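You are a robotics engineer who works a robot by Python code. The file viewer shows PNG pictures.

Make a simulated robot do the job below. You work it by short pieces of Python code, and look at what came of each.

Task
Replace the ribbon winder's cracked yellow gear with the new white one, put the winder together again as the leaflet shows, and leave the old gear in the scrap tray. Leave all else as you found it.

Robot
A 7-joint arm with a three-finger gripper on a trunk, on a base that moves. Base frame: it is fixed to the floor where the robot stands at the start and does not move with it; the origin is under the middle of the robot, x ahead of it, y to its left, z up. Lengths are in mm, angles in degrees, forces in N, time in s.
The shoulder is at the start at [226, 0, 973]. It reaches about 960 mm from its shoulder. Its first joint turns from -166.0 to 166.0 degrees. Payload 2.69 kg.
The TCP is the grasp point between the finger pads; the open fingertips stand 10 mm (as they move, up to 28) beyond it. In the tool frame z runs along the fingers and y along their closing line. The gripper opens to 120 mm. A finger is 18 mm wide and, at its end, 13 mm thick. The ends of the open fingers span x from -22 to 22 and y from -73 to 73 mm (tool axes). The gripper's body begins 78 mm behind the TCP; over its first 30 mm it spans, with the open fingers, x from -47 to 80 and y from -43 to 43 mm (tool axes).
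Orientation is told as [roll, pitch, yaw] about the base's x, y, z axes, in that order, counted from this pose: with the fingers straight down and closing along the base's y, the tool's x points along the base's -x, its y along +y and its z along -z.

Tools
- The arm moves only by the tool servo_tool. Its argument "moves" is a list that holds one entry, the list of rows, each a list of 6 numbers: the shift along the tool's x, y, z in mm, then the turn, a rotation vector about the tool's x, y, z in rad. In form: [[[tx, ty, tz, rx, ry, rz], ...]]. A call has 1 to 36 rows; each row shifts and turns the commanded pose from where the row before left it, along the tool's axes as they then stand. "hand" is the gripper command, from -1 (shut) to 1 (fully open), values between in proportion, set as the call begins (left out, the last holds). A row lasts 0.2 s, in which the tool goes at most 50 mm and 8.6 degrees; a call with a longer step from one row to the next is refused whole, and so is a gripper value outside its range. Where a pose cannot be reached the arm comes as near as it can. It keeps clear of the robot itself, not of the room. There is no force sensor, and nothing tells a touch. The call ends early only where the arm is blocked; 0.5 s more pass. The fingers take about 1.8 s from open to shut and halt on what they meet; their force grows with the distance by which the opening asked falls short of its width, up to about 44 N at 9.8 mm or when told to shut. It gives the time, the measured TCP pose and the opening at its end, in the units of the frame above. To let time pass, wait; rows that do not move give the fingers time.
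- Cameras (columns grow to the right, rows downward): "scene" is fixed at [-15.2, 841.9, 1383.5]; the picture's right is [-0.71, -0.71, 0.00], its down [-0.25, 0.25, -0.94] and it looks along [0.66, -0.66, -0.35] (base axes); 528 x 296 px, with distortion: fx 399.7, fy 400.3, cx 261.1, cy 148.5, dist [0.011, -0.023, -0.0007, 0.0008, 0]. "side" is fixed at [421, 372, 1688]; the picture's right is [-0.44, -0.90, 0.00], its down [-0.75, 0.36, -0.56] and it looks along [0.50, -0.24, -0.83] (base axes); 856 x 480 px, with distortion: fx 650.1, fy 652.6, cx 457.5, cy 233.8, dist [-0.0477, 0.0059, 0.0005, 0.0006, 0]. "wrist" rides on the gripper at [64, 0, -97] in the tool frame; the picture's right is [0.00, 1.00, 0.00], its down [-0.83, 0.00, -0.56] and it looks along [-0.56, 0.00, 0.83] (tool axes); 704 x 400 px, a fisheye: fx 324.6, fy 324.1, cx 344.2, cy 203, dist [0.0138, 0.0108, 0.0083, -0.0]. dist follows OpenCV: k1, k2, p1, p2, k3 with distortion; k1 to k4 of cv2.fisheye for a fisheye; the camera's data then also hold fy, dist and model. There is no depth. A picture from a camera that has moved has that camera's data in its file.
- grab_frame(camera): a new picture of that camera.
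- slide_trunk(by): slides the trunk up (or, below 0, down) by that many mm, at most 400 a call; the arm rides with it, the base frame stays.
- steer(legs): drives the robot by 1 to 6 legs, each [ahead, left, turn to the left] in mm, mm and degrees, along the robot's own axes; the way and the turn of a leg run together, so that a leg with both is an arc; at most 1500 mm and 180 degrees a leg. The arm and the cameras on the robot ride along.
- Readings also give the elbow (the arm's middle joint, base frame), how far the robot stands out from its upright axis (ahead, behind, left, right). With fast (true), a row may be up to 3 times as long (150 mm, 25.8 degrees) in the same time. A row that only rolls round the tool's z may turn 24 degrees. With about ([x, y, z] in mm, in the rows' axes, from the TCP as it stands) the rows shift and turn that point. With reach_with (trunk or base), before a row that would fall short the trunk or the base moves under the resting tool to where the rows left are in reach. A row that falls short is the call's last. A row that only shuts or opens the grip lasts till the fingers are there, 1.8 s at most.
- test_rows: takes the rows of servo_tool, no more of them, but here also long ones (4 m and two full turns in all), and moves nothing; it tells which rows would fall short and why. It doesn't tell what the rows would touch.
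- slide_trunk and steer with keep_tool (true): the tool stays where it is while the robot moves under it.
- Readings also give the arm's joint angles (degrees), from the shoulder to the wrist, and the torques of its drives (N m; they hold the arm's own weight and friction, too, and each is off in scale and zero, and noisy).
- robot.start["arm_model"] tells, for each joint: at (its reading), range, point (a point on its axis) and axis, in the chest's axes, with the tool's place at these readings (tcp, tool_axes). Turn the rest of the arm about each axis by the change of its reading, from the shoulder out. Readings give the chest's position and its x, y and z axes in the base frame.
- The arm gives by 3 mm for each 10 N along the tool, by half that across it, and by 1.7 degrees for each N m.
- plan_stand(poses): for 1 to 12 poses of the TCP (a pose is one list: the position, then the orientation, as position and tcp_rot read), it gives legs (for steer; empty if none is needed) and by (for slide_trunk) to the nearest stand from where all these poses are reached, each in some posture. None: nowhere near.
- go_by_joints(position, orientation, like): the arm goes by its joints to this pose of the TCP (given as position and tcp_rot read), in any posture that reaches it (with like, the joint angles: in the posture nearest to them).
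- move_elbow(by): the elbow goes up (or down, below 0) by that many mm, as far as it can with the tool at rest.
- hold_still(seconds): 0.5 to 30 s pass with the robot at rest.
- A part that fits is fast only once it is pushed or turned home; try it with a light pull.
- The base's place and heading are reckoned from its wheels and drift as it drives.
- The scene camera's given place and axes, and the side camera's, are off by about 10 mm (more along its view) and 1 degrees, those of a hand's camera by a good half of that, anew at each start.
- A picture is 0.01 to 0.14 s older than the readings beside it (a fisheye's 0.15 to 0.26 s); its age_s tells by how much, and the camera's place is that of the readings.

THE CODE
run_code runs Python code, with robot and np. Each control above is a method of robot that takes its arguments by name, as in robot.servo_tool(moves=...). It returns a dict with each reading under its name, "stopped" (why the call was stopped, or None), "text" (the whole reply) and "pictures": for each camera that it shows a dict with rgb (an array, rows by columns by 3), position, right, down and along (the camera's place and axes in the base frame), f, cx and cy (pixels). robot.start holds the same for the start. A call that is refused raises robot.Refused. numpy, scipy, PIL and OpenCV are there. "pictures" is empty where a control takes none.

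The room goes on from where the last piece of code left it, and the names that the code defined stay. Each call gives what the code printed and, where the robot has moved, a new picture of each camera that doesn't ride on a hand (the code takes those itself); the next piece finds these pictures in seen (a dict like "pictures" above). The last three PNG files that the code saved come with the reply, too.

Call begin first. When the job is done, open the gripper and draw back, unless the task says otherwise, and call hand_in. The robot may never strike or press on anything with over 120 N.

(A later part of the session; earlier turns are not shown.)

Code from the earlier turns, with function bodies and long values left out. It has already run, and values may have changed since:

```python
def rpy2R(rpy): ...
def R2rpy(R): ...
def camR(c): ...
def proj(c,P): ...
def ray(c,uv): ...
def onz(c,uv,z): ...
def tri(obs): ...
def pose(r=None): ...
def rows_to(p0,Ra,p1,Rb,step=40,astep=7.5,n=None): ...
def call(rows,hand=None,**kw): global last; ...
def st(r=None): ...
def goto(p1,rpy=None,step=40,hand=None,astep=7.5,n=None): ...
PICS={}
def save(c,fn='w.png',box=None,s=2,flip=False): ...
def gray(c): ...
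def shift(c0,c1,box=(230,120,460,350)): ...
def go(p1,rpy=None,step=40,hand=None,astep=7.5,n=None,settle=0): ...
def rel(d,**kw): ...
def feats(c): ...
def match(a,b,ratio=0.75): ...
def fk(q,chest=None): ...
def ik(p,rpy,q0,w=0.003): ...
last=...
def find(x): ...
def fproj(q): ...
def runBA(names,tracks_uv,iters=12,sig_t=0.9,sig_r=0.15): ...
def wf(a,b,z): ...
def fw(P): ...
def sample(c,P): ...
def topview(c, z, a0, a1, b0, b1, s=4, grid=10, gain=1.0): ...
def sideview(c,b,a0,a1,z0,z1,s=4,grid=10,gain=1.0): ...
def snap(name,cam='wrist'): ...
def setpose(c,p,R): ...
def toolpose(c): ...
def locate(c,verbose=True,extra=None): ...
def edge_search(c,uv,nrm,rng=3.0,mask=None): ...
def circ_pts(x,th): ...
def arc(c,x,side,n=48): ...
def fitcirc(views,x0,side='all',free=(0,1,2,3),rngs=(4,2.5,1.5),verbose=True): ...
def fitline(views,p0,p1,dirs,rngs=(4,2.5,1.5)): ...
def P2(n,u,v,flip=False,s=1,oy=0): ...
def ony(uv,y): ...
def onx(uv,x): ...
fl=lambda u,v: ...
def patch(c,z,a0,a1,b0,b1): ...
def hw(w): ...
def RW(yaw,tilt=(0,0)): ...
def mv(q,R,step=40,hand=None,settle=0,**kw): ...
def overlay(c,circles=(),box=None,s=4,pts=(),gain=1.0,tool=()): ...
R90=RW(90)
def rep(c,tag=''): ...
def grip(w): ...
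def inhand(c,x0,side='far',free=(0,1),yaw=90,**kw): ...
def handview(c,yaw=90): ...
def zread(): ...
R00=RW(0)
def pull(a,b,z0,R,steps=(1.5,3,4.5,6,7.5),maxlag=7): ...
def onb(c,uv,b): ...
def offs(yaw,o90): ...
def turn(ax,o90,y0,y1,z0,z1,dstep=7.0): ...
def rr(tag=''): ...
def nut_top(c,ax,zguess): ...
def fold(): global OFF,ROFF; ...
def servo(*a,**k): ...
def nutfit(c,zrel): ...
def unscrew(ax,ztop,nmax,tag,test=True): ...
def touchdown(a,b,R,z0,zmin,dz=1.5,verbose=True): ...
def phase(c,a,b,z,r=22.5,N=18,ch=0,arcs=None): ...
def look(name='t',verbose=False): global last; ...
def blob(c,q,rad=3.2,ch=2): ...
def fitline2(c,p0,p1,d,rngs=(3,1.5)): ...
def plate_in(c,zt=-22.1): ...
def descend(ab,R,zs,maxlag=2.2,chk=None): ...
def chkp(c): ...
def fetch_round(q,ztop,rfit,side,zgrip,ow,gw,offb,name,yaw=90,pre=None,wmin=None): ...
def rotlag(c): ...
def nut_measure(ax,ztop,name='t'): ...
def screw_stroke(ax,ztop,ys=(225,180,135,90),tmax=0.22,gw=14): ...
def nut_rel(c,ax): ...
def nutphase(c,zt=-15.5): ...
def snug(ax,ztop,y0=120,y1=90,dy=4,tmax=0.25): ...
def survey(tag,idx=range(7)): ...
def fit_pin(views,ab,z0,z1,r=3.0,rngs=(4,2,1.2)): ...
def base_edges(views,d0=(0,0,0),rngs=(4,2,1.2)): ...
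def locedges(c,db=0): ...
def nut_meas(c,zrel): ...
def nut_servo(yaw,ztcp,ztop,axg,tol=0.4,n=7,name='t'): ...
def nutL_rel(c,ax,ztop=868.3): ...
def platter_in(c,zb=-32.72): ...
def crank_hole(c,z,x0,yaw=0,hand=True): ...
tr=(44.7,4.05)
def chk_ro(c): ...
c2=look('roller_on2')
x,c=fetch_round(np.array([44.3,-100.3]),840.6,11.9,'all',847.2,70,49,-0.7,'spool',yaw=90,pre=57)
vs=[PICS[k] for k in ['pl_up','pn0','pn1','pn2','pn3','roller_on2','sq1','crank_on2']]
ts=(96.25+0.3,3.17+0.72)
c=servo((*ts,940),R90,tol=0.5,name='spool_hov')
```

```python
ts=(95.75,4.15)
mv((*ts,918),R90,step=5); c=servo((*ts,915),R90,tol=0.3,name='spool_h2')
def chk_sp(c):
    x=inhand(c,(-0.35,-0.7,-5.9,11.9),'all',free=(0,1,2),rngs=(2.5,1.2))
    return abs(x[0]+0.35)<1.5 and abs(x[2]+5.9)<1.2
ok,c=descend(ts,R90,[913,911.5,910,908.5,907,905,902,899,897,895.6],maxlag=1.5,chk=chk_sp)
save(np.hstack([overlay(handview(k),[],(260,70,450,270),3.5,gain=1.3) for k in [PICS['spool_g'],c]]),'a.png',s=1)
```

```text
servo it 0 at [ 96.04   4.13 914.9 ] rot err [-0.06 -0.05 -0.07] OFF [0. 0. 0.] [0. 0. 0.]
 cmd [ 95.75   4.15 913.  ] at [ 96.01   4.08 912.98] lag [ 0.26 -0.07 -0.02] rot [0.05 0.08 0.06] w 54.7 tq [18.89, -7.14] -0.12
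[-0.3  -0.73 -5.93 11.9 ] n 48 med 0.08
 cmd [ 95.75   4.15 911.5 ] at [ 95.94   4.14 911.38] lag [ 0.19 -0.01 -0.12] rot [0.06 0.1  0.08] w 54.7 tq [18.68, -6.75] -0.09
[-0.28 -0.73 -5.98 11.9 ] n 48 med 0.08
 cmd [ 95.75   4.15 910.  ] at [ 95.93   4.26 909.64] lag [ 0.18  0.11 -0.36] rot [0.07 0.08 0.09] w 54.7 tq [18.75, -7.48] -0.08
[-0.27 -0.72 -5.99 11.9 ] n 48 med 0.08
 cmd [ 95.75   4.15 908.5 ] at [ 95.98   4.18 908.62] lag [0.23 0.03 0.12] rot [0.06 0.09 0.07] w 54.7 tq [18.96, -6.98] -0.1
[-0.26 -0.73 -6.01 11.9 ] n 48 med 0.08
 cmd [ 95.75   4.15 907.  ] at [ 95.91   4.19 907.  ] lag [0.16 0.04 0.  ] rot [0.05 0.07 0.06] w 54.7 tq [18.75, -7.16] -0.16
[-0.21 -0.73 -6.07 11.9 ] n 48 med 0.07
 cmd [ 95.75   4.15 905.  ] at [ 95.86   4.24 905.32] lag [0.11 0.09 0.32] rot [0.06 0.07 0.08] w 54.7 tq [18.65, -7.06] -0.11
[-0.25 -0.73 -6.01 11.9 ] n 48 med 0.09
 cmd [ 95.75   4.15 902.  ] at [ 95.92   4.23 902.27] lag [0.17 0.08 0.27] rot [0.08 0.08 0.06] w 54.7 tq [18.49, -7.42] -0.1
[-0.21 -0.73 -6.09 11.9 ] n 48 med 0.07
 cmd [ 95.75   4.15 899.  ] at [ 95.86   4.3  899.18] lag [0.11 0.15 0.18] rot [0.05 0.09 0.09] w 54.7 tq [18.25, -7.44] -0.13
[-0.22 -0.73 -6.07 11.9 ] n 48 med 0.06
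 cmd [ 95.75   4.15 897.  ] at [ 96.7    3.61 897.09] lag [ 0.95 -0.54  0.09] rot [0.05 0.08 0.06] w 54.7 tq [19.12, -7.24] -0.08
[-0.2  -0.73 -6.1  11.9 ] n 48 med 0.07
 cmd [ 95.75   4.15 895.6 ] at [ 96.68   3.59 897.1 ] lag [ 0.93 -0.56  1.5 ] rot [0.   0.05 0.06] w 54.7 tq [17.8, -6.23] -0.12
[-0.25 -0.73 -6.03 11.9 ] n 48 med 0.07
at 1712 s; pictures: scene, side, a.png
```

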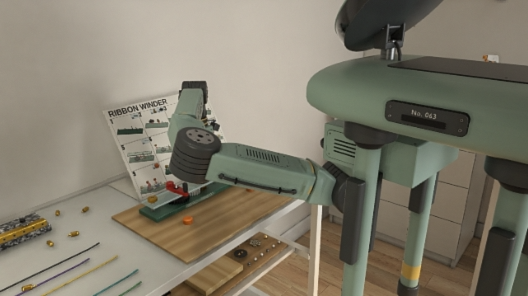

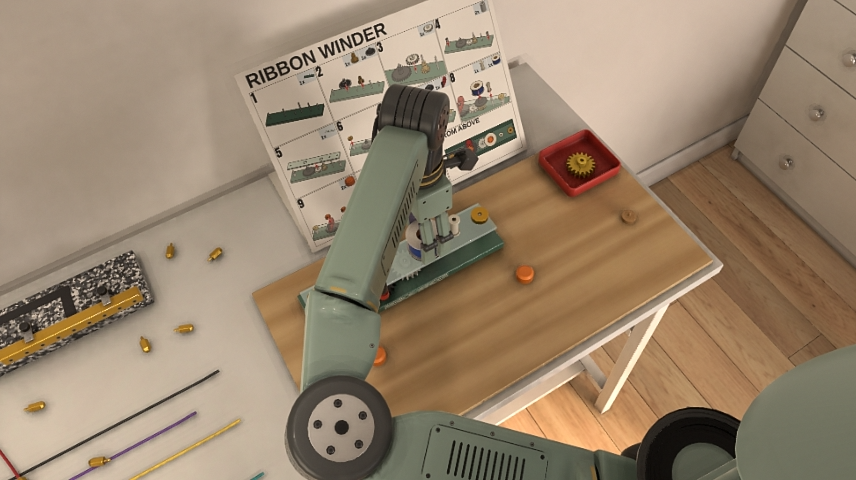

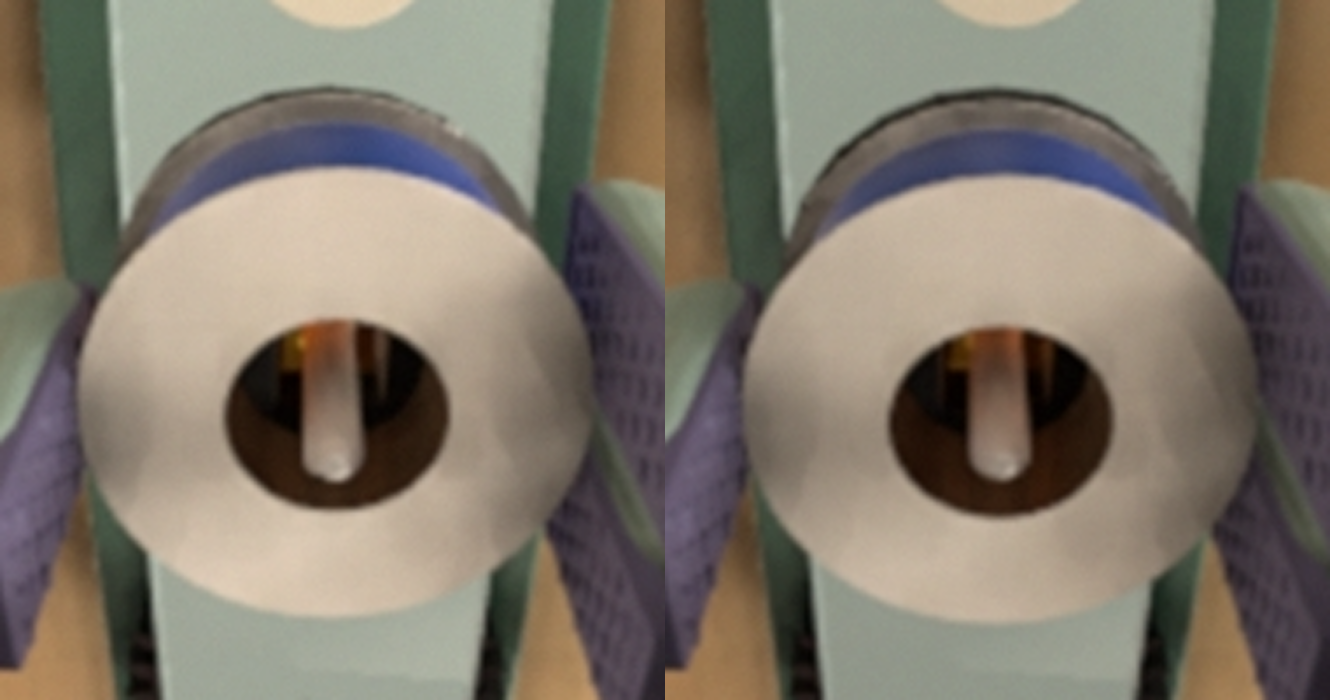

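```python
mv((*ts,897.0),R90,step=2); grip(57); grip(70)
c=look('spool_on'); rep(c)
for k in ['spool_pre','spool_on']:
    print(k); fitcirc([PICS[k]],(96,0 if k=='spool_pre' else 3.2,890.6,28),'all',free=(0,1,2),rngs=(2.5,1.2)); fitcirc([PICS[k]],(96,0 if k=='spool_pre' else 3.2,890.6,11.9),'all',free=(0,1,2),rngs=(2.5,1.2))
mv((*ts,910),R90,step=5); mv((*ts,935),R90,step=12); c2=look('spool_on2'); mv((*ts,955),R90,step=20)
for k in ['capS_pre','capS_g','capS_up','capS_rel','capC_pre','capC_g','capC_up','capC_rel']:
    print(k,fw(PICS[k]['loc'][0]),PICS[k]['w'])
ims=[overlay(PICS[k],[],(270,80,440,250),2,gain=1.3) for k in ['capS_pre','capS_g','capS_up','capS_rel','capC_pre','capC_g','capC_up','capC_rel']]
save(np.vstack([np.hstack(ims[:4]),np.hstack(ims[4:])]),'a.png',s=1)
save(c2['rgb'],'b.png',s=2)
```

```text
cmd [ 95.75   4.15 897.  ] at [ 95.71   4.16 897.05] lag [-0.04  0.01  0.05] rot [0.04 0.08 0.09] w 70.0 tq [18.77, -7.13] -0.11
spool_pre
[ 95.69  -0.   890.56  28.  ] n 48 med 0.2
[ 95.7    0.02 890.84  11.9 ] n 48 med 0.09
spool_on
[ 95.54   3.37 890.61  28.  ] n 48 med 0.23
[ 95.61   3.41 890.83  11.9 ] n 48 med 0.08
capS_pre [ 96.07  -0.02 917.29] 42.2
capS_g [ 96.11   0.76 917.35] 26.5
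capS_up [ 96.47   0.08 969.95] 26.5
capS_rel [ -20.27 -100.3   836.99] 40.1
capC_pre [190.53   0.54 897.24] 40.0
capC_g [191.19   0.7  896.95] 26.5
capC_up [190.49  -0.42 954.38] 26.5
capC_rel [239.48 -99.74 838.05] 40.0
at 1719 s; pictures: scene, side, a.png, b.png
```

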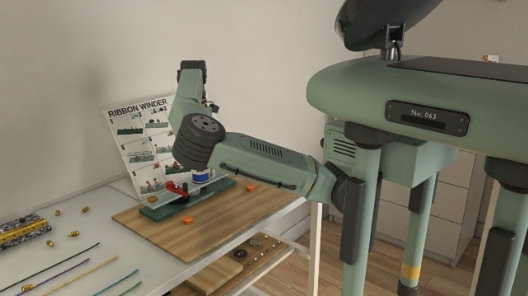

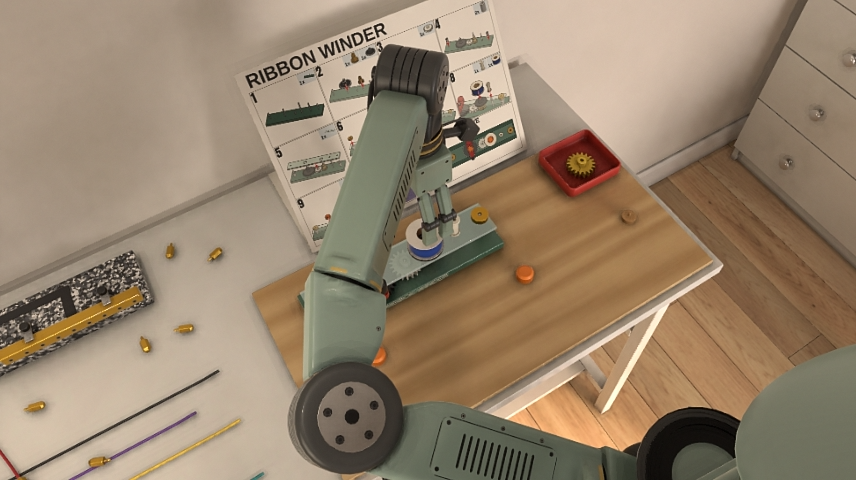

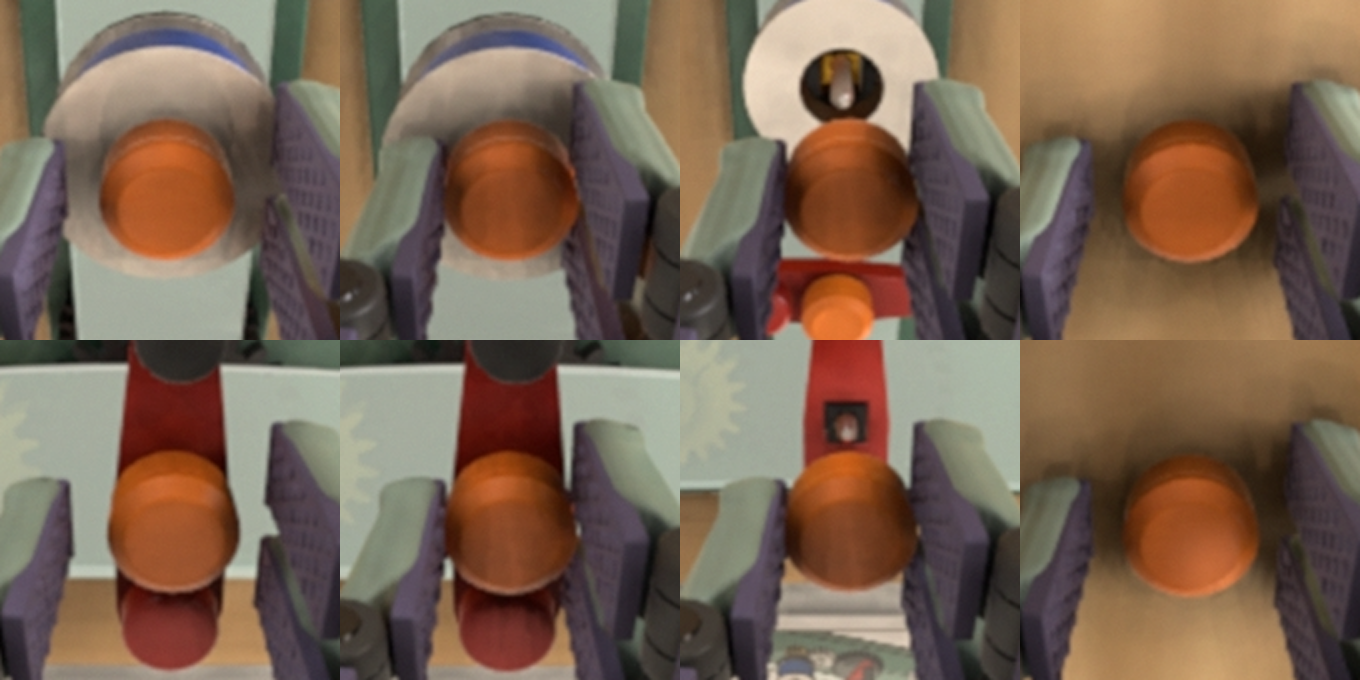

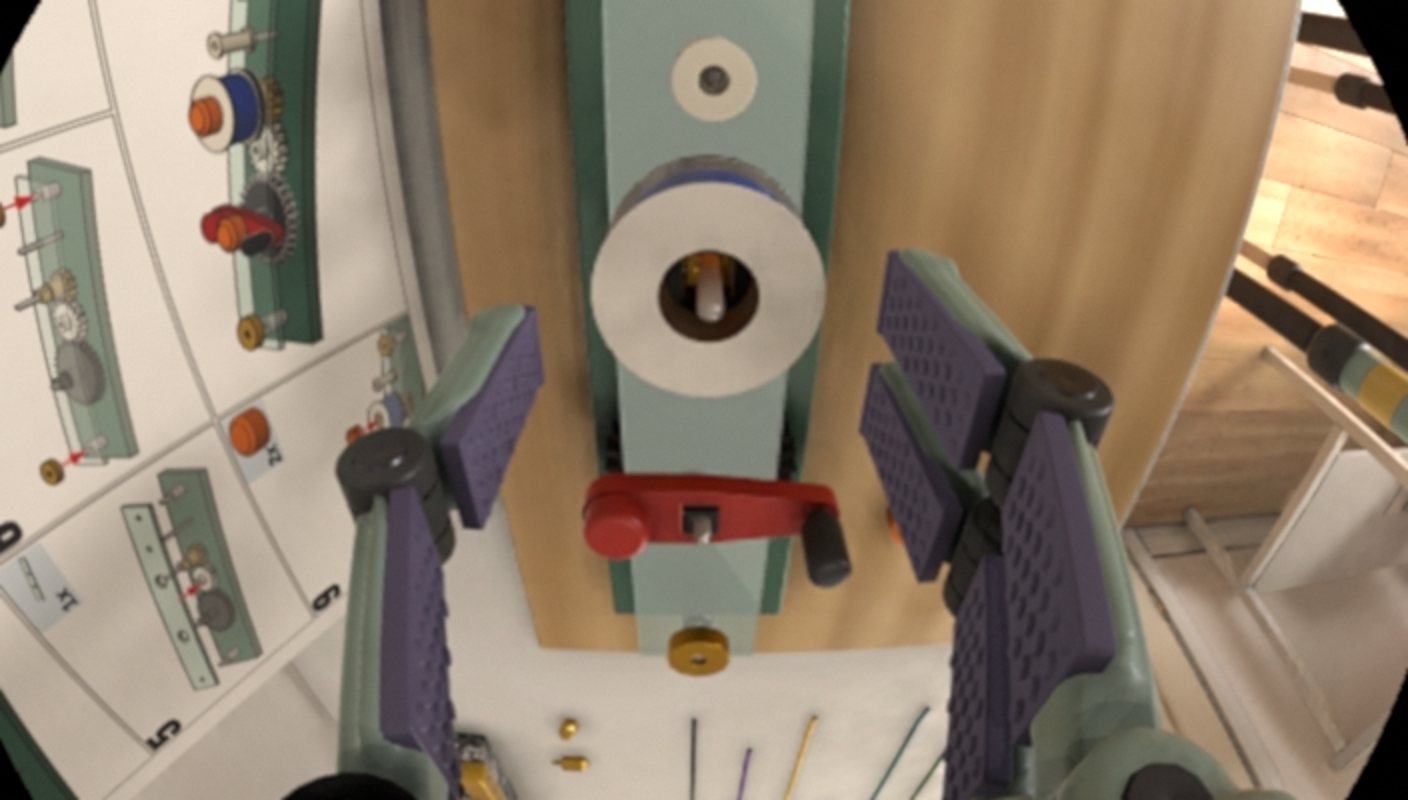

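```python
x,c=fetch_round(np.array([-19.6,-101.0]),822.4,13.3,'far',840.0,40,15,-0.75,'capS',yaw=90,pre=27.5)
print(x)
for k in ['capS_g','capS_up','capS_g2','capS_up2']:
    z=PICS[k]['loc'][0][2]; zr={'capS_g':902.6-917.35,'capS_up':902.6-917.35}.get(k,x[2])
    print(k,zr); inhand(PICS[k],(0,-0.75,zr,13.3),'far',free=(0,1),rngs=(2.5,1.2)); inhand(PICS[k],(0,-0.75,zr-11.7,13.3),'near',free=(0,1),rngs=(2.5,1.2))
save(np.hstack([overlay(handview(PICS[k]),[(x[0],x[1],x[2],13.3),(x[0],x[1],x[2]-11.7,13.3)],(290,110,420,240),5,gain=1.3) for k in ['capS_g2','capS_up2'] if k in PICS]),'a.png',s=1)
```

```text
[-18.95 -99.97 822.4   13.3 ] n 24 med 0.27
[ -19.25 -100.07  822.4    13.3 ] n 23 med 0.19
servo it 1 at [-19.23 -98.94 840.1 ] rot err [-0.01 -0.08  0.33] OFF [-0.1  -0.16  0.17] [-0.02 -0.01 -0.02]
 cmd [-19.25 -99.32 840.  ] at [-19.22 -98.92 840.03] lag [0.03 0.4  0.03] rot [ 0.01  0.07 -0.34] w 26.3 tq [14.83, -6.23] -0.11
[  0.25  -0.69 -17.63  13.3 ] n 24 med 0.15
dz 2 w 26.3 [  0.24  -0.83 -17.63  13.3 ] n 24 med 0.24
dz 6 w 26.3 [  0.24  -0.8  -17.63  13.3 ] n 23 med 0.24
dz 20 w 26.3 [  0.28  -0.88 -17.63  13.3 ] n 21 med 0.2
w 26.3 [ -0.16  -0.71 -17.63  13.3 ] n 19 med 0.26
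[ -0.16  -0.71 -17.63  13.3 ]
capS_g -14.75
[  0.73  -0.72 -14.75  13.3 ] n 23 med 0.11
[  0.79  -0.11 -26.45  13.3 ] n 22 med 0.19
capS_up -14.75
[  0.81  -0.8  -14.75  13.3 ] n 19 med 0.23
[  0.55  -0.6  -26.45  13.3 ] n 24 med 0.14
capS_g2 -17.630038256632815
[  0.25  -0.69 -17.63  13.3 ] n 24 med 0.15
[ -0.41  -0.59 -29.33  13.3 ] n 23 med 0.23
capS_up2 -17.630038256632815
[ -0.16  -0.71 -17.63  13.3 ] n 19 med 0.26
[ -0.41  -0.62 -29.33  13.3 ] n 24 med 0.11
at 1746 s; pictures: scene, side, a.png
```

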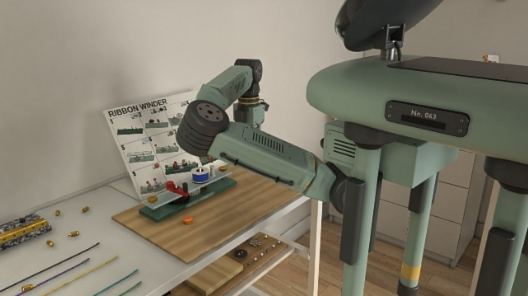

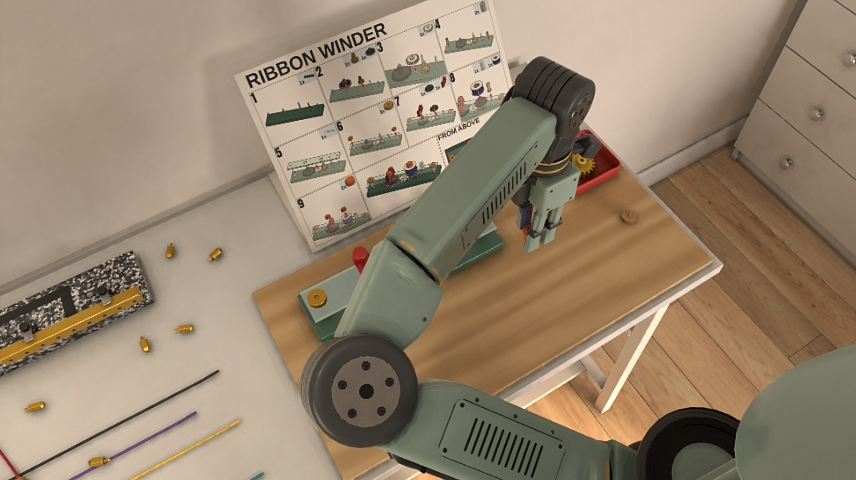

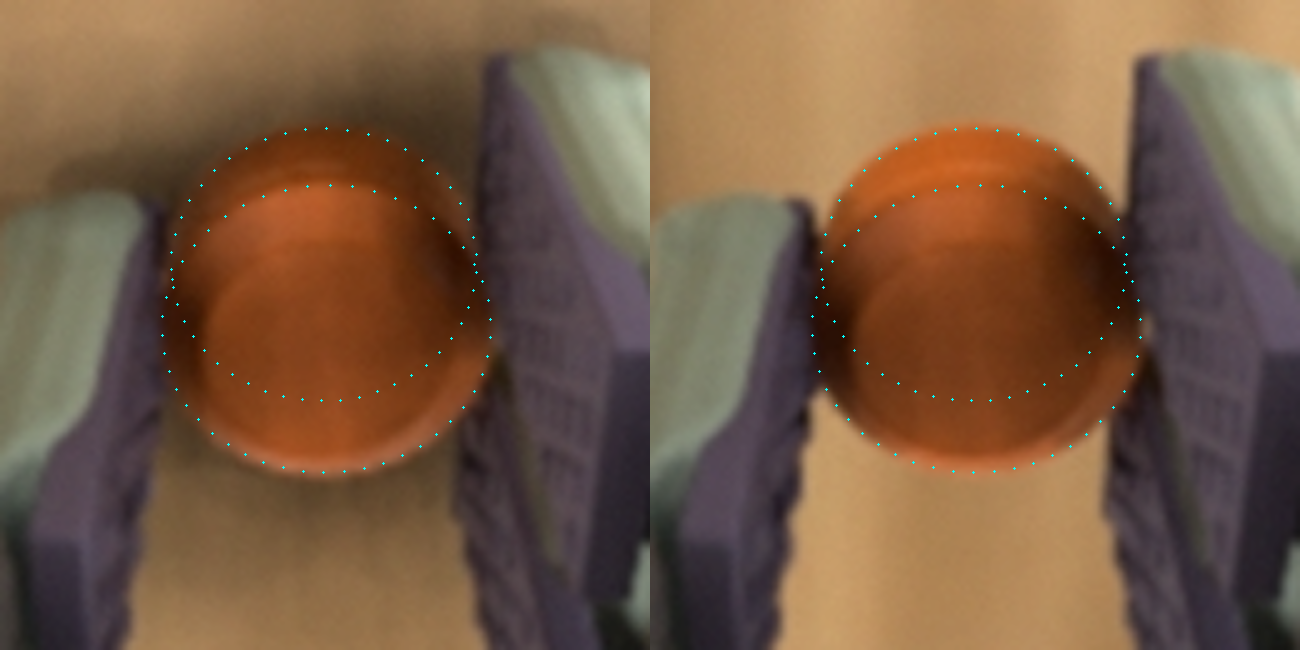

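```python
tS=(96.45,3.87)
mv((*tS,955),R90,step=25)
mv((*tS,935),R90,step=8); c=servo((*tS,930),R90,tol=0.25,name='capS_hov'); rep(c)
def capfit(c,zr,yaw=90,o=(0,-0.72)):
    a=inhand(c,(*o,zr,13.3),'far',free=(0,1),yaw=yaw,rngs=(2.5,1.2),verbose=False); b=inhand(c,(*o,zr-11.7,13.3),'near',free=(0,1),yaw=yaw,rngs=(2.5,1.2),verbose=False)
    print('    cap far',a[:2],'near',b[:2],'w',last['width']); return a,b
capfit(c,-17.63)
def chk_cap(c):
    a,b=capfit(c,-17.63); return abs(a[0])<1.2 and abs(b[0]+0.3)<1.2
ok,c=descend(tS,R90,[928,926.5,925,923.5,922,920.5,919.5],maxlag=1.6,chk=chk_cap)
save(np.hstack([overlay(handview(k),[],(270,80,440,250),4,gain=1.3) for k in [PICS['capS_g'],c]]),'a.png',s=1)
```

```text
servo it 3 at [ 96.45   3.91 929.91] rot err [0.13 0.14 0.07] OFF [-0.16  0.25 -0.16] [ 0.   -0.02  0.27]
 cmd [ 96.45   3.87 930.  ] at [ 96.45   3.91 929.91] lag [ 0.    0.04 -0.09] rot [-0.13 -0.14 -0.07] w 26.3 tq [18.42, -6.97] -0.05
    cap far [-0.23 -0.68] near [-0.92 -0.72] w 26.3
 cmd [ 96.45   3.87 928.  ] at [ 96.45   3.97 928.05] lag [-0.    0.1   0.05] rot [-0.14 -0.07 -0.08] w 26.3 tq [19.1, -7.08] -0.09
    cap far [-0.17 -0.73] near [-0.88 -0.78] w 26.3
 cmd [ 96.45   3.87 926.5 ] at [ 96.34   3.96 926.32] lag [-0.11  0.09 -0.18] rot [-0.11 -0.12 -0.07] w 26.3 tq [18.82, -6.94] -0.1
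    cap far [-0.2  -0.65] near [-0.7  -0.79] w 26.3
 cmd [ 96.45   3.87 925.  ] at [ 96.45   3.94 925.36] lag [0.   0.07 0.36] rot [-0.11 -0.1  -0.08] w 26.3 tq [18.46, -7.28] -0.1
    cap far [-0.18 -0.71] near [-0.61 -0.81] w 26.3
 cmd [ 96.45   3.87 923.5 ] at [ 96.47   3.89 923.82] lag [0.02 0.02 0.32] rot [-0.12 -0.12 -0.08] w 26.3 tq [18.48, -7.47] -0.11
    cap far [-0.21 -0.71] near [-0.42 -0.32] w 26.3
 cmd [ 96.45   3.87 922.  ] at [ 96.44   3.87 922.29] lag [-0.01 -0.    0.29] rot [-0.12 -0.11 -0.07] w 26.3 tq [18.51, -7.26] -0.12
    cap far [-0.17 -0.69] near [-0.27 -0.41] w 26.3
 cmd [ 96.45   3.87 920.5 ] at [ 96.44   3.84 920.73] lag [-0.01 -0.03  0.23] rot [-0.1  -0.12 -0.08] w 26.3 tq [18.67, -6.99] -0.13
    cap far [-0.18 -0.68] near [-0.27 -0.44] w 26.3
 cmd [ 96.45   3.87 919.5 ] at [ 96.47   3.85 919.81] lag [ 0.02 -0.02  0.31] rot [-0.14 -0.09 -0.09] w 26.3 tq [18.64, -6.88] -0.09
    cap far [-0.15 -0.73] near [-0.28 -0.47] w 26.3
at 1762 s; pictures: scene, side, a.png
```

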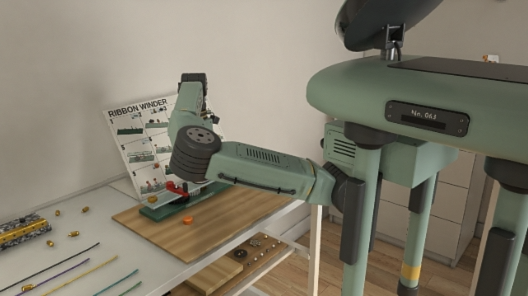

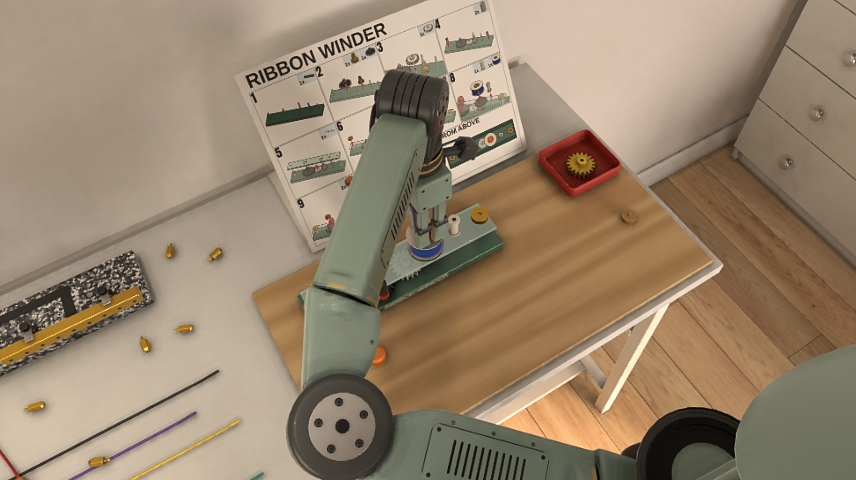

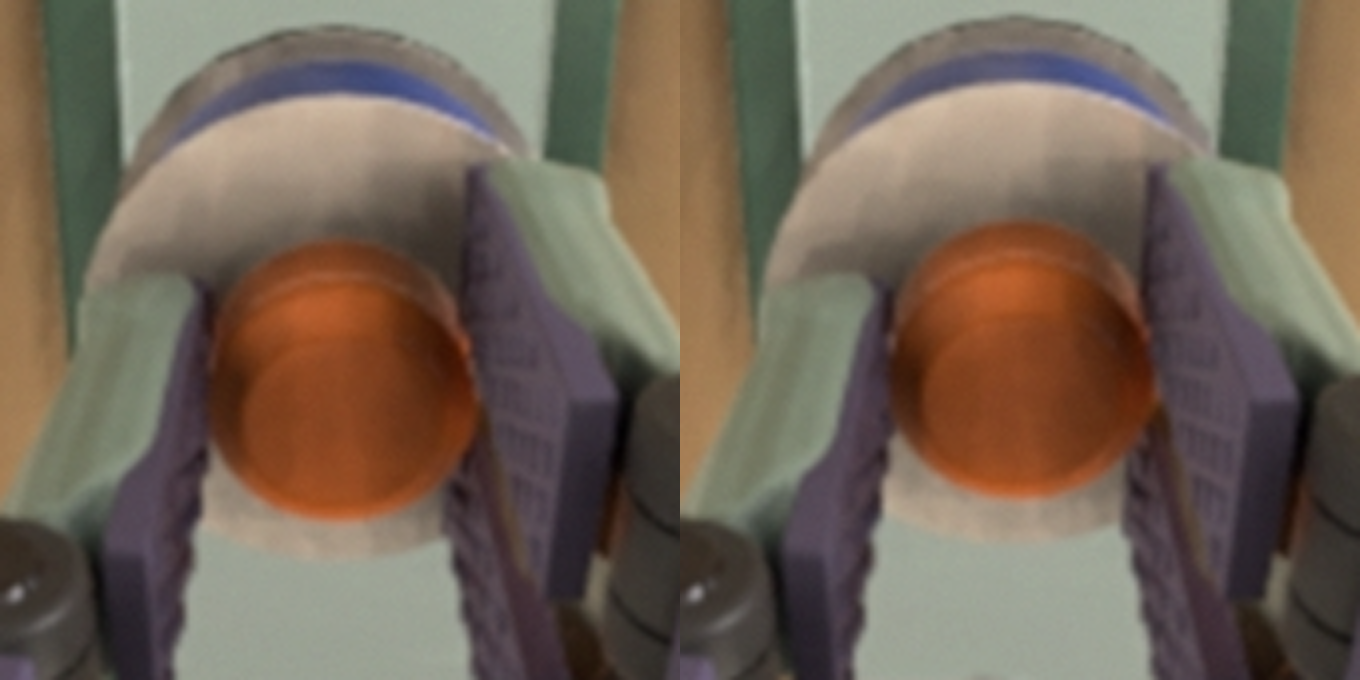

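```python
ok,c=descend(tS,R90,[918.5,917.5,916.5,915.5,914.5,913.5],maxlag=4.5,chk=chk_cap)
save(np.hstack([overlay(handview(k),[],(270,80,440,250),4,gain=1.3) for k in [PICS['capS_g'],c]]),'a.png',s=1)
```

```text
cmd [ 96.45   3.87 918.5 ] at [ 96.53   3.79 919.  ] lag [ 0.08 -0.08  0.5 ] rot [-0.1  -0.12 -0.1 ] w 26.3 tq [18.15, -6.39] -0.15
    cap far [-0.17 -0.69] near [-0.34 -0.54] w 26.3
 cmd [ 96.45   3.87 917.5 ] at [ 96.53   3.76 918.95] lag [ 0.08 -0.11  1.45] rot [-0.07 -0.15 -0.08] w 26.3 tq [17.61, -6.52] -0.11
    cap far [-0.22 -0.67] near [-0.37 -0.52] w 26.3
 cmd [ 96.45   3.87 916.5 ] at [ 96.49   3.7  919.01] lag [ 0.04 -0.17  2.51] rot [-0.07 -0.16 -0.08] w 26.3 tq [16.82, -5.4] -0.14
    cap far [-0.2  -0.69] near [-0.36 -0.51] w 26.3
!! off by [0.84 0.56 3.9 ] 0.3 None
 cmd [ 96.45   3.87 915.5 ] at [ 96.5    3.6  918.96] lag [ 0.05 -0.27  3.46] rot [-0.07 -0.22 -0.09] w 26.3 tq [16.31, -5.16] -0.13
    cap far [-0.16 -0.75] near [-0.35 -0.53] w 26.3
!! off by [0.74 0.56 4.9 ] 0.3 None
 cmd [ 96.45   3.87 914.5 ] at [ 96.54   3.61 918.98] lag [ 0.09 -0.26  4.48] rot [-0.09 -0.22 -0.09] w 26.3 tq [14.91, -4.93] -0.12
    cap far [-0.16 -0.77] near [-0.36 -0.54] w 26.3
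!! off by [0.74 0.56 5.9 ] 0.3 None
 cmd [ 96.45   3.87 913.5 ] at [ 96.46   3.55 918.99] lag [ 0.01 -0.32  5.49] rot [-0.12 -0.3  -0.06] w 26.3 tq [14.56, -3.7] -0.1
    cap far [-0.13 -0.74] near [-0.31 -0.51] w 26.3
resistance
at 1767 s; pictures: scene, side, a.png
```

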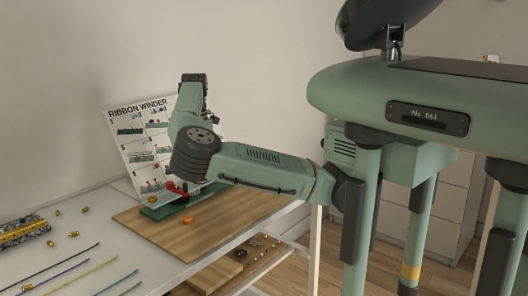

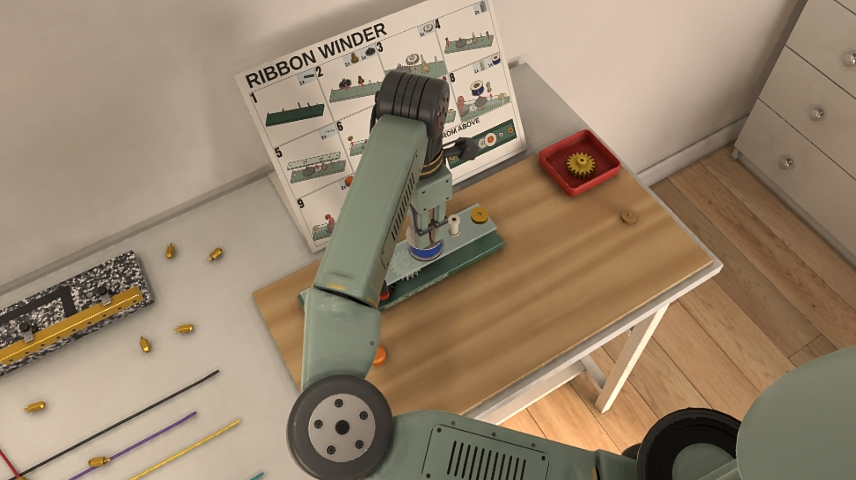

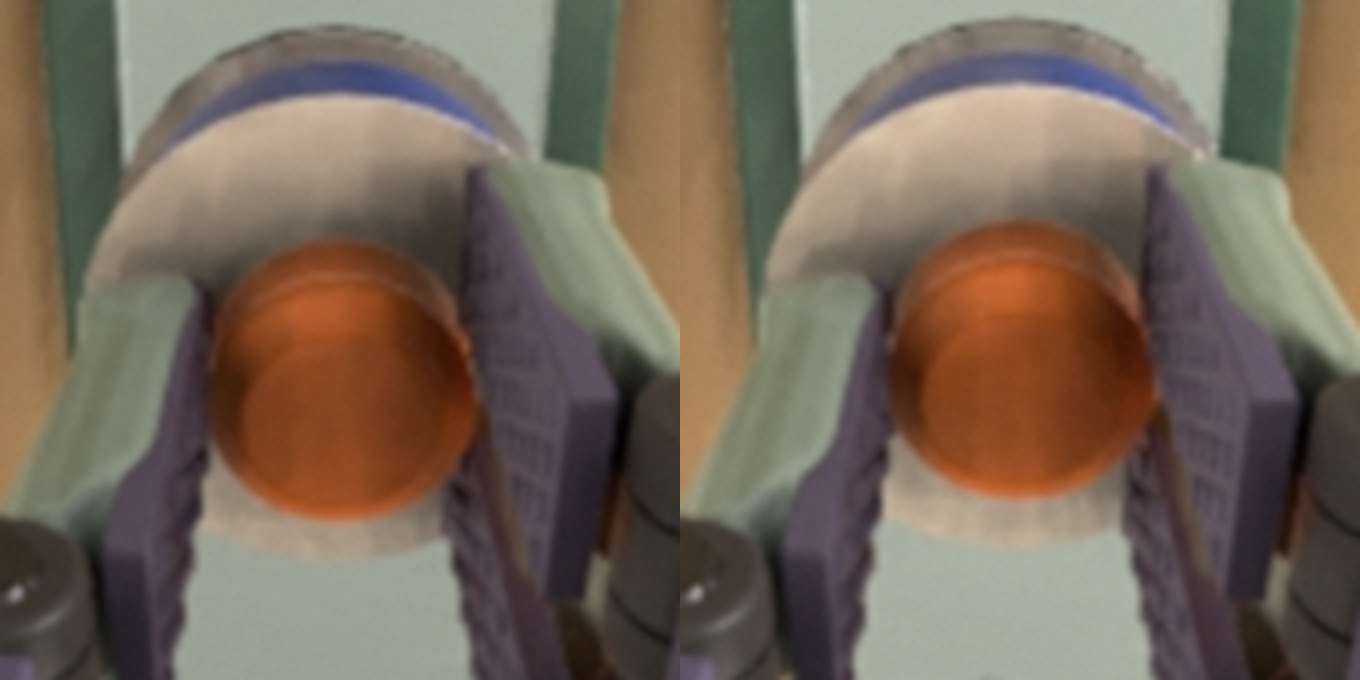

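```python
for z in [917,919,920,920.8]:
    mv((*tS,z),R90,step=2); c=look(); rep(c); capfit(c,-17.63)
```

```text
cmd [ 96.45   3.87 917.  ] at [ 96.6    3.62 919.17] lag [ 0.15 -0.25  2.17] rot [-0.09 -0.25 -0.07] w 26.3 tq [16.78, -5.71] -0.05
    cap far [-0.12 -0.76] near [-0.31 -0.63] w 26.3
 cmd [ 96.45   3.87 919.  ] at [ 96.77   3.68 919.56] lag [ 0.32 -0.19  0.56] rot [-0.03 -0.15 -0.06] w 26.3 tq [18.93, -7.26] -0.08
    cap far [-0.15 -0.72] near [-0.25 -0.47] w 26.3
 cmd [ 96.45   3.87 920.  ] at [ 96.78   3.7  919.66] lag [ 0.33 -0.17 -0.34] rot [-0.01 -0.17 -0.02] w 26.3 tq [17.98, -7.24] -0.1
    cap far [-0.11 -0.72] near [-0.26 -0.45] w 26.3
 cmd [ 96.45   3.87 920.8 ] at [ 96.78   3.68 919.67] lag [ 0.33 -0.19 -1.13] rot [-0.01 -0.15 -0.07] w 26.3 tq [18.83, -7.94] -0.11
    cap far [-0.08 -0.74] near [-0.27 -0.5 ] w 26.3
at 1771 s; pictures: scene, side
```

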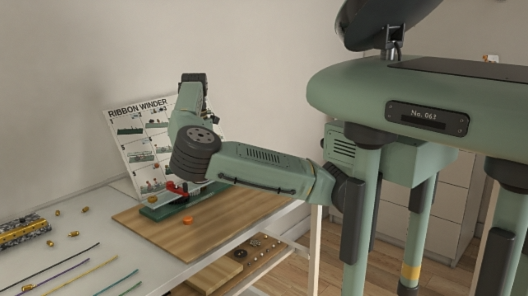

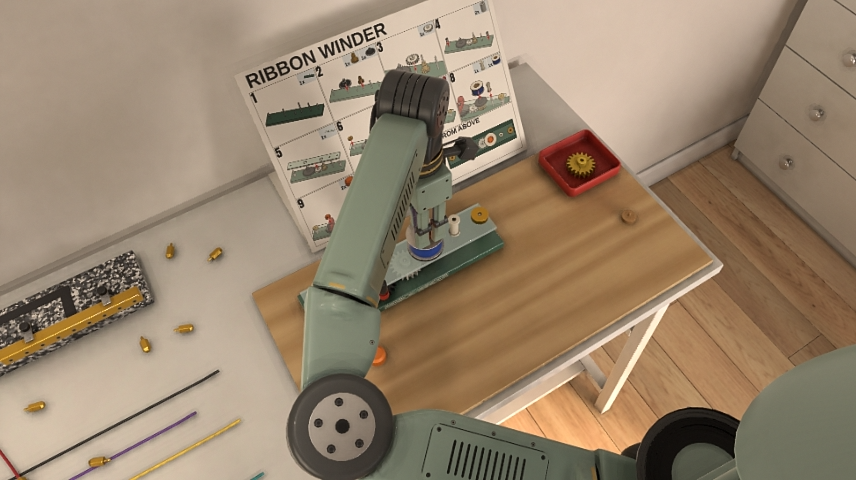

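```python
for z in [921.7,919,916.5,919.5]:
    mv((*tS,z),R90,step=2); c=look(); rep(c)
grip(27.5); grip(40); c=look('capS_on'); rep(c)
fitcirc([c],(96.3,3.2,902.3,13.3),'far',free=(0,1),rngs=(2.5,1.2)); fitcirc([PICS['capS_pre']],(96.3,0,902.3,13.3),'far',free=(0,1),rngs=(2.5,1.2))
mv((*tS,930),R90,step=5); mv((*tS,965),R90,step=15); c2=look('capS_on2')
save(np.hstack([overlay(handview(k),[],(270,80,440,250),3,gain=1.3) for k in [PICS['capS_pre'],c,c2]]),'a.png',s=1)
```

```text
cmd [ 96.45   3.87 921.7 ] at [ 96.79   3.67 919.63] lag [ 0.34 -0.2  -2.07] rot [-0.08 -0.14 -0.14] w 26.3 tq [20.54, -8.85] -0.16
 cmd [ 96.45   3.87 919.  ] at [ 96.72   3.71 919.63] lag [ 0.27 -0.16  0.63] rot [-0.02 -0.15 -0.05] w 26.3 tq [19.52, -7.81] -0.13
 cmd [ 96.45   3.87 916.5 ] at [ 96.76   3.67 919.62] lag [ 0.31 -0.2   3.12] rot [-0.07 -0.26 -0.04] w 26.3 tq [17.64, -6.08] -0.14
 cmd [ 96.45   3.87 919.5 ] at [ 96.78   3.67 919.57] lag [ 0.33 -0.2   0.07] rot [-0.07 -0.27 -0.09] w 26.3 tq [18.28, -6.91] -0.19
 cmd [ 96.45   3.87 919.5 ] at [ 96.74   3.66 919.56] lag [ 0.29 -0.21  0.06] rot [-0.02 -0.38 -0.07] w 39.9 tq [18.47, -7.29] -0.1
[ 96.37   3.11 902.3   13.3 ] n 24 med 0.07
[ 96.83   0.01 902.3   13.3 ] n 24 med 0.11
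at 1780 s; pictures: scene, side, a.png
```

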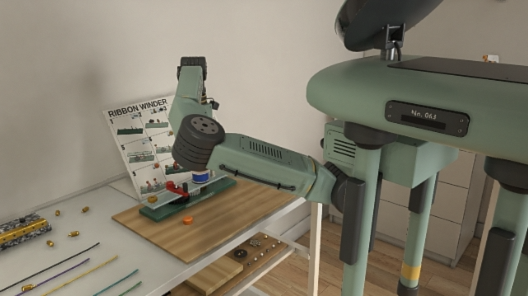

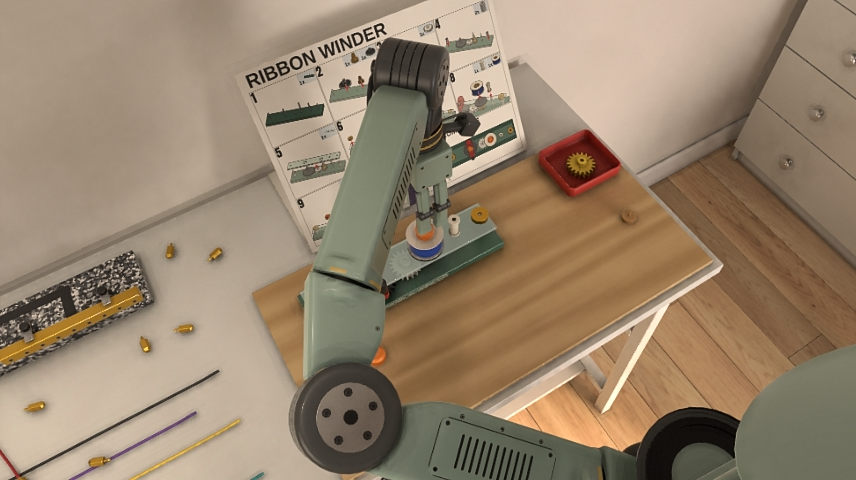

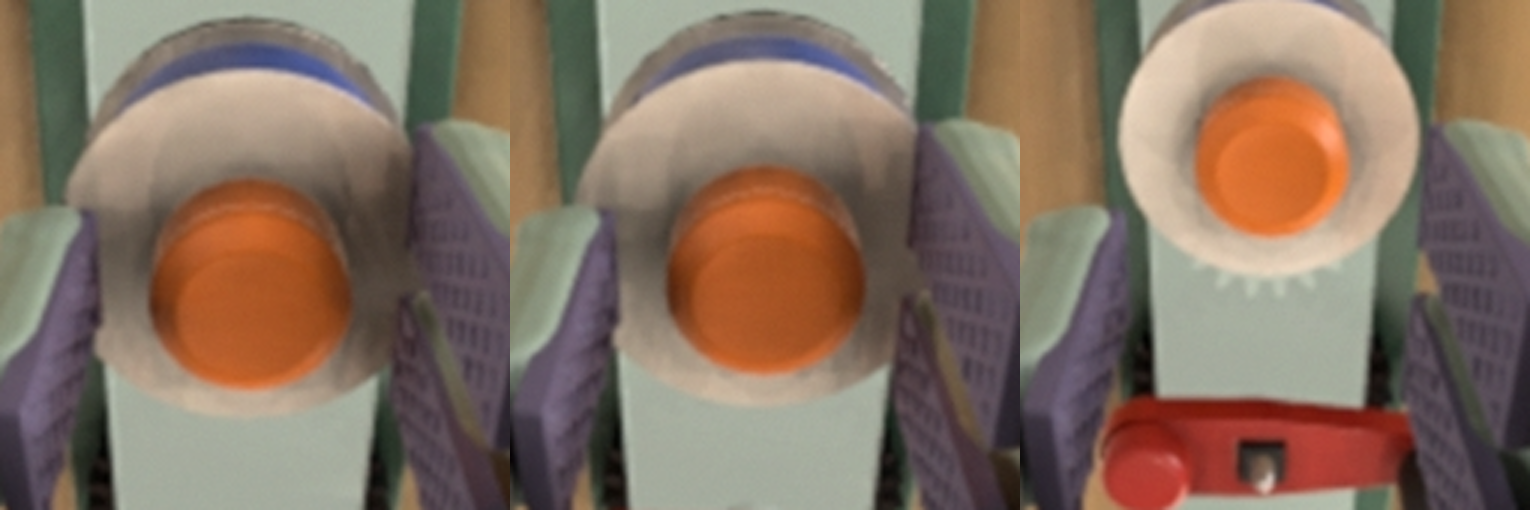

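```python
mv((239.7,-99.8,960),R00,hand=hw(40))
x,c=fetch_round(np.array([240.5,-100.8]),822.4,13.3,'far',839.8,40,15,-0.75,'capC',yaw=0,pre=27.5)
print(x); zrC=x[2]; o0=offs(0,(0,-0.72))
for k,zr in [('capC_g',880.5-896.95),('capC_up',880.5-896.95),('capC_g2',zrC),('capC_up2',zrC)]:
    print(k,zr,end=''); capfit(PICS[k],zr,0,o0)
save(np.hstack([overlay(handview(PICS[k],0),[(x[0],x[1],x[2],13.3),(x[0],x[1],x[2]-11.7,13.3)],(290,110,420,240),5,gain=1.3) for k in ['capC_g2','capC_up2'] if k in PICS]),'a.png',s=1)
```

```text
[239.73 -98.14 822.4   13.3 ] n 24 med 0.2
[239.02 -98.35 822.4   13.3 ] n 24 med 0.19
servo it 1 at [238.32 -98.49 840.05] rot err [-0.02 -0.12 -0.09] OFF [ 0.25 -0.27  0.05] [-0.01 -0.04 -0.05]
 cmd [238.27 -98.35 839.8 ] at [238.61 -98.75 839.91] lag [ 0.33 -0.4   0.11] rot [0.02 0.13 0.14] w 26.6 tq [16.42, -6.57] -0.08
[  0.7    1.24 -17.51  13.3 ] n 23 med 0.16
dz 2 w 26.6 [  0.68   1.26 -17.51  13.3 ] n 23 med 0.14
dz 6 w 26.6 [  0.68   1.23 -17.51  13.3 ] n 20 med 0.15
dz 20 w 26.6 [  0.82   0.53 -17.51  13.3 ] n 13 med 0.34
w 26.6 [  0.78   1.24 -17.51  13.3 ] n 17 med 0.36
[  0.78   1.24 -17.51  13.3 ]
capC_g -16.450000000000045    cap far [0.71 0.48] near [ 0.63 -0.63] w 26.6
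capC_up -16.450000000000045    cap far [ 0.66 -0.33] near [ 0.49 -0.5 ] w 26.6
capC_g2 -17.513628550613817    cap far [0.7  1.24] near [ 0.65 -0.  ] w 26.6
capC_up2 -17.513628550613817    cap far [0.71 1.25] near [0.65 0.27] w 26.6
at 1811 s; pictures: scene, side, a.png
```

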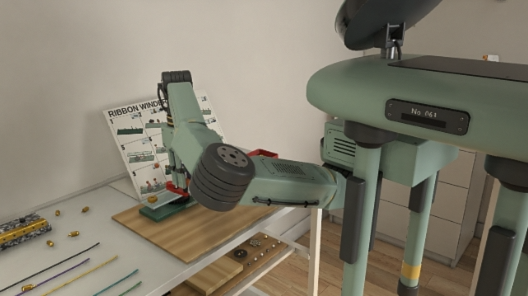

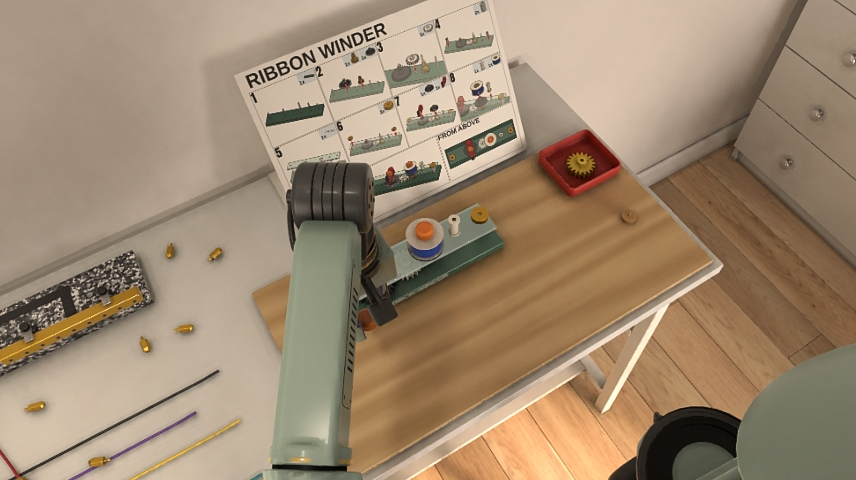

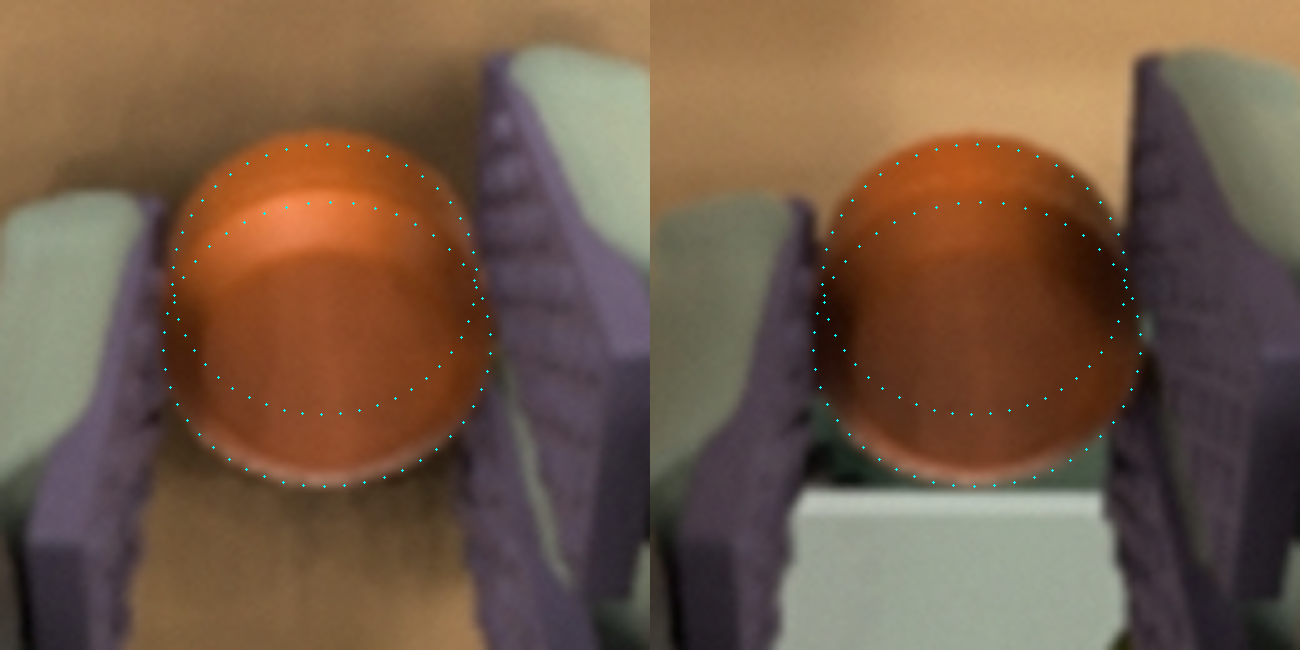

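```python
tC=(190.77,3.15)
mv((*tC,955),R00,step=25)
mv((*tC,918),R00,step=8); c=servo((*tC,911),R00,tol=0.25,name='capC_hov'); rep(c)
a0,b0=capfit(c,zrC,0,(0.7,0.6))
def chk_cap2(c):
    a,b=capfit(c,zrC,0,(0.7,0.6)); return abs(b[1]-0.15)<1.2
ok,c=descend(tC,R00,[909,907.5,906,904.5,903,901,899.5,898,897,896],maxlag=1.6,chk=chk_cap2)
save(np.hstack([overlay(handview(k,0),[],(270,80,440,250),4,gain=1.3) for k in [PICS['capC_g'],c]]),'a.png',s=1)
```

```text
servo it 4 at [190.65   2.94 910.7 ] rot err [-0.14  0.11 -0.09] OFF [ 0.46 -0.46  0.24] [ 0.09 -0.19  0.03]
 cmd [190.77   3.15 911.  ] at [190.65   2.94 910.7 ] lag [-0.12 -0.21 -0.3 ] rot [ 0.14 -0.11  0.09] w 26.6 tq [19.5, -7.37] -0.09
    cap far [0.72 1.22] near [ 0.65 -0.05] w 26.6
 cmd [190.77   3.15 909.  ] at [190.78   2.87 908.8 ] lag [ 0.01 -0.28 -0.2 ] rot [ 0.14 -0.06  0.08] w 26.6 tq [19.42, -7.18] -0.14
    cap far [0.72 1.21] near [ 0.58 -0.03] w 26.6
 cmd [190.77   3.15 907.5 ] at [190.73   2.86 906.76] lag [-0.04 -0.29 -0.74] rot [ 0.15 -0.08  0.09] w 26.6 tq [19.46, -7.22] -0.16
    cap far [0.78 1.24] near [ 0.55 -0.04] w 26.6
 cmd [190.77   3.15 906.  ] at [190.83   2.92 905.74] lag [ 0.06 -0.23 -0.26] rot [ 0.13 -0.05  0.07] w 26.6 tq [19.13, -7.19] -0.12
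    cap far [0.76 1.22] near [ 0.59 -0.05] w 26.6
 cmd [190.77   3.15 904.5 ] at [190.83   2.88 904.11] lag [ 0.06 -0.27 -0.39] rot [ 0.12 -0.08  0.07] w 26.6 tq [19.73, -7.31] -0.14
    cap far [0.68 1.19] near [ 0.61 -0.06] w 26.6
 cmd [190.77   3.15 903.  ] at [190.74   2.94 902.62] lag [-0.03 -0.21 -0.38] rot [ 0.14 -0.1   0.08] w 26.6 tq [19.28, -7.03] -0.1
    cap far [0.71 1.23] near [ 0.64 -0.05] w 26.6
 cmd [190.77   3.15 901.  ] at [190.73   2.89 900.34] lag [-0.04 -0.26 -0.66] rot [ 0.14 -0.13  0.09] w 26.6 tq [19.66, -7.08] -0.09
    cap far [0.77 1.27] near [ 0.62 -0.05] w 26.6
 cmd [190.77   3.15 899.5 ] at [190.72   3.01 899.08] lag [-0.05 -0.14 -0.42] rot [ 0.13 -0.05  0.07] w 26.6 tq [19.42, -7.16] -0.09
    cap far [0.71 1.28] near [ 0.63 -0.05] w 26.6
 cmd [190.77   3.15 898.  ] at [190.62   2.93 897.53] lag [-0.15 -0.22 -0.47] rot [ 0.13 -0.08  0.1 ] w 26.6 tq [19.02, -7.03] -0.08
    cap far [0.68 1.29] near [ 0.63 -0.04] w 26.6
 cmd [190.77   3.15 897.  ] at [190.75   2.93 896.38] lag [-0.02 -0.22 -0.62] rot [ 0.13 -0.1   0.08] w 26.6 tq [18.99, -7.2] -0.1
    cap far [0.71 1.31] near [ 0.62 -0.03] w 26.6
 cmd [190.77   3.15 896.  ] at [190.98   3.25 896.34] lag [0.21 0.1  0.34] rot [ 0.12 -0.15  0.08] w 26.6 tq [18.18, -6.43] -0.1
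    cap far [0.67 1.3 ] near [ 0.58 -0.03] w 26.6
at 1831 s; pictures: scene, side, a.png
```

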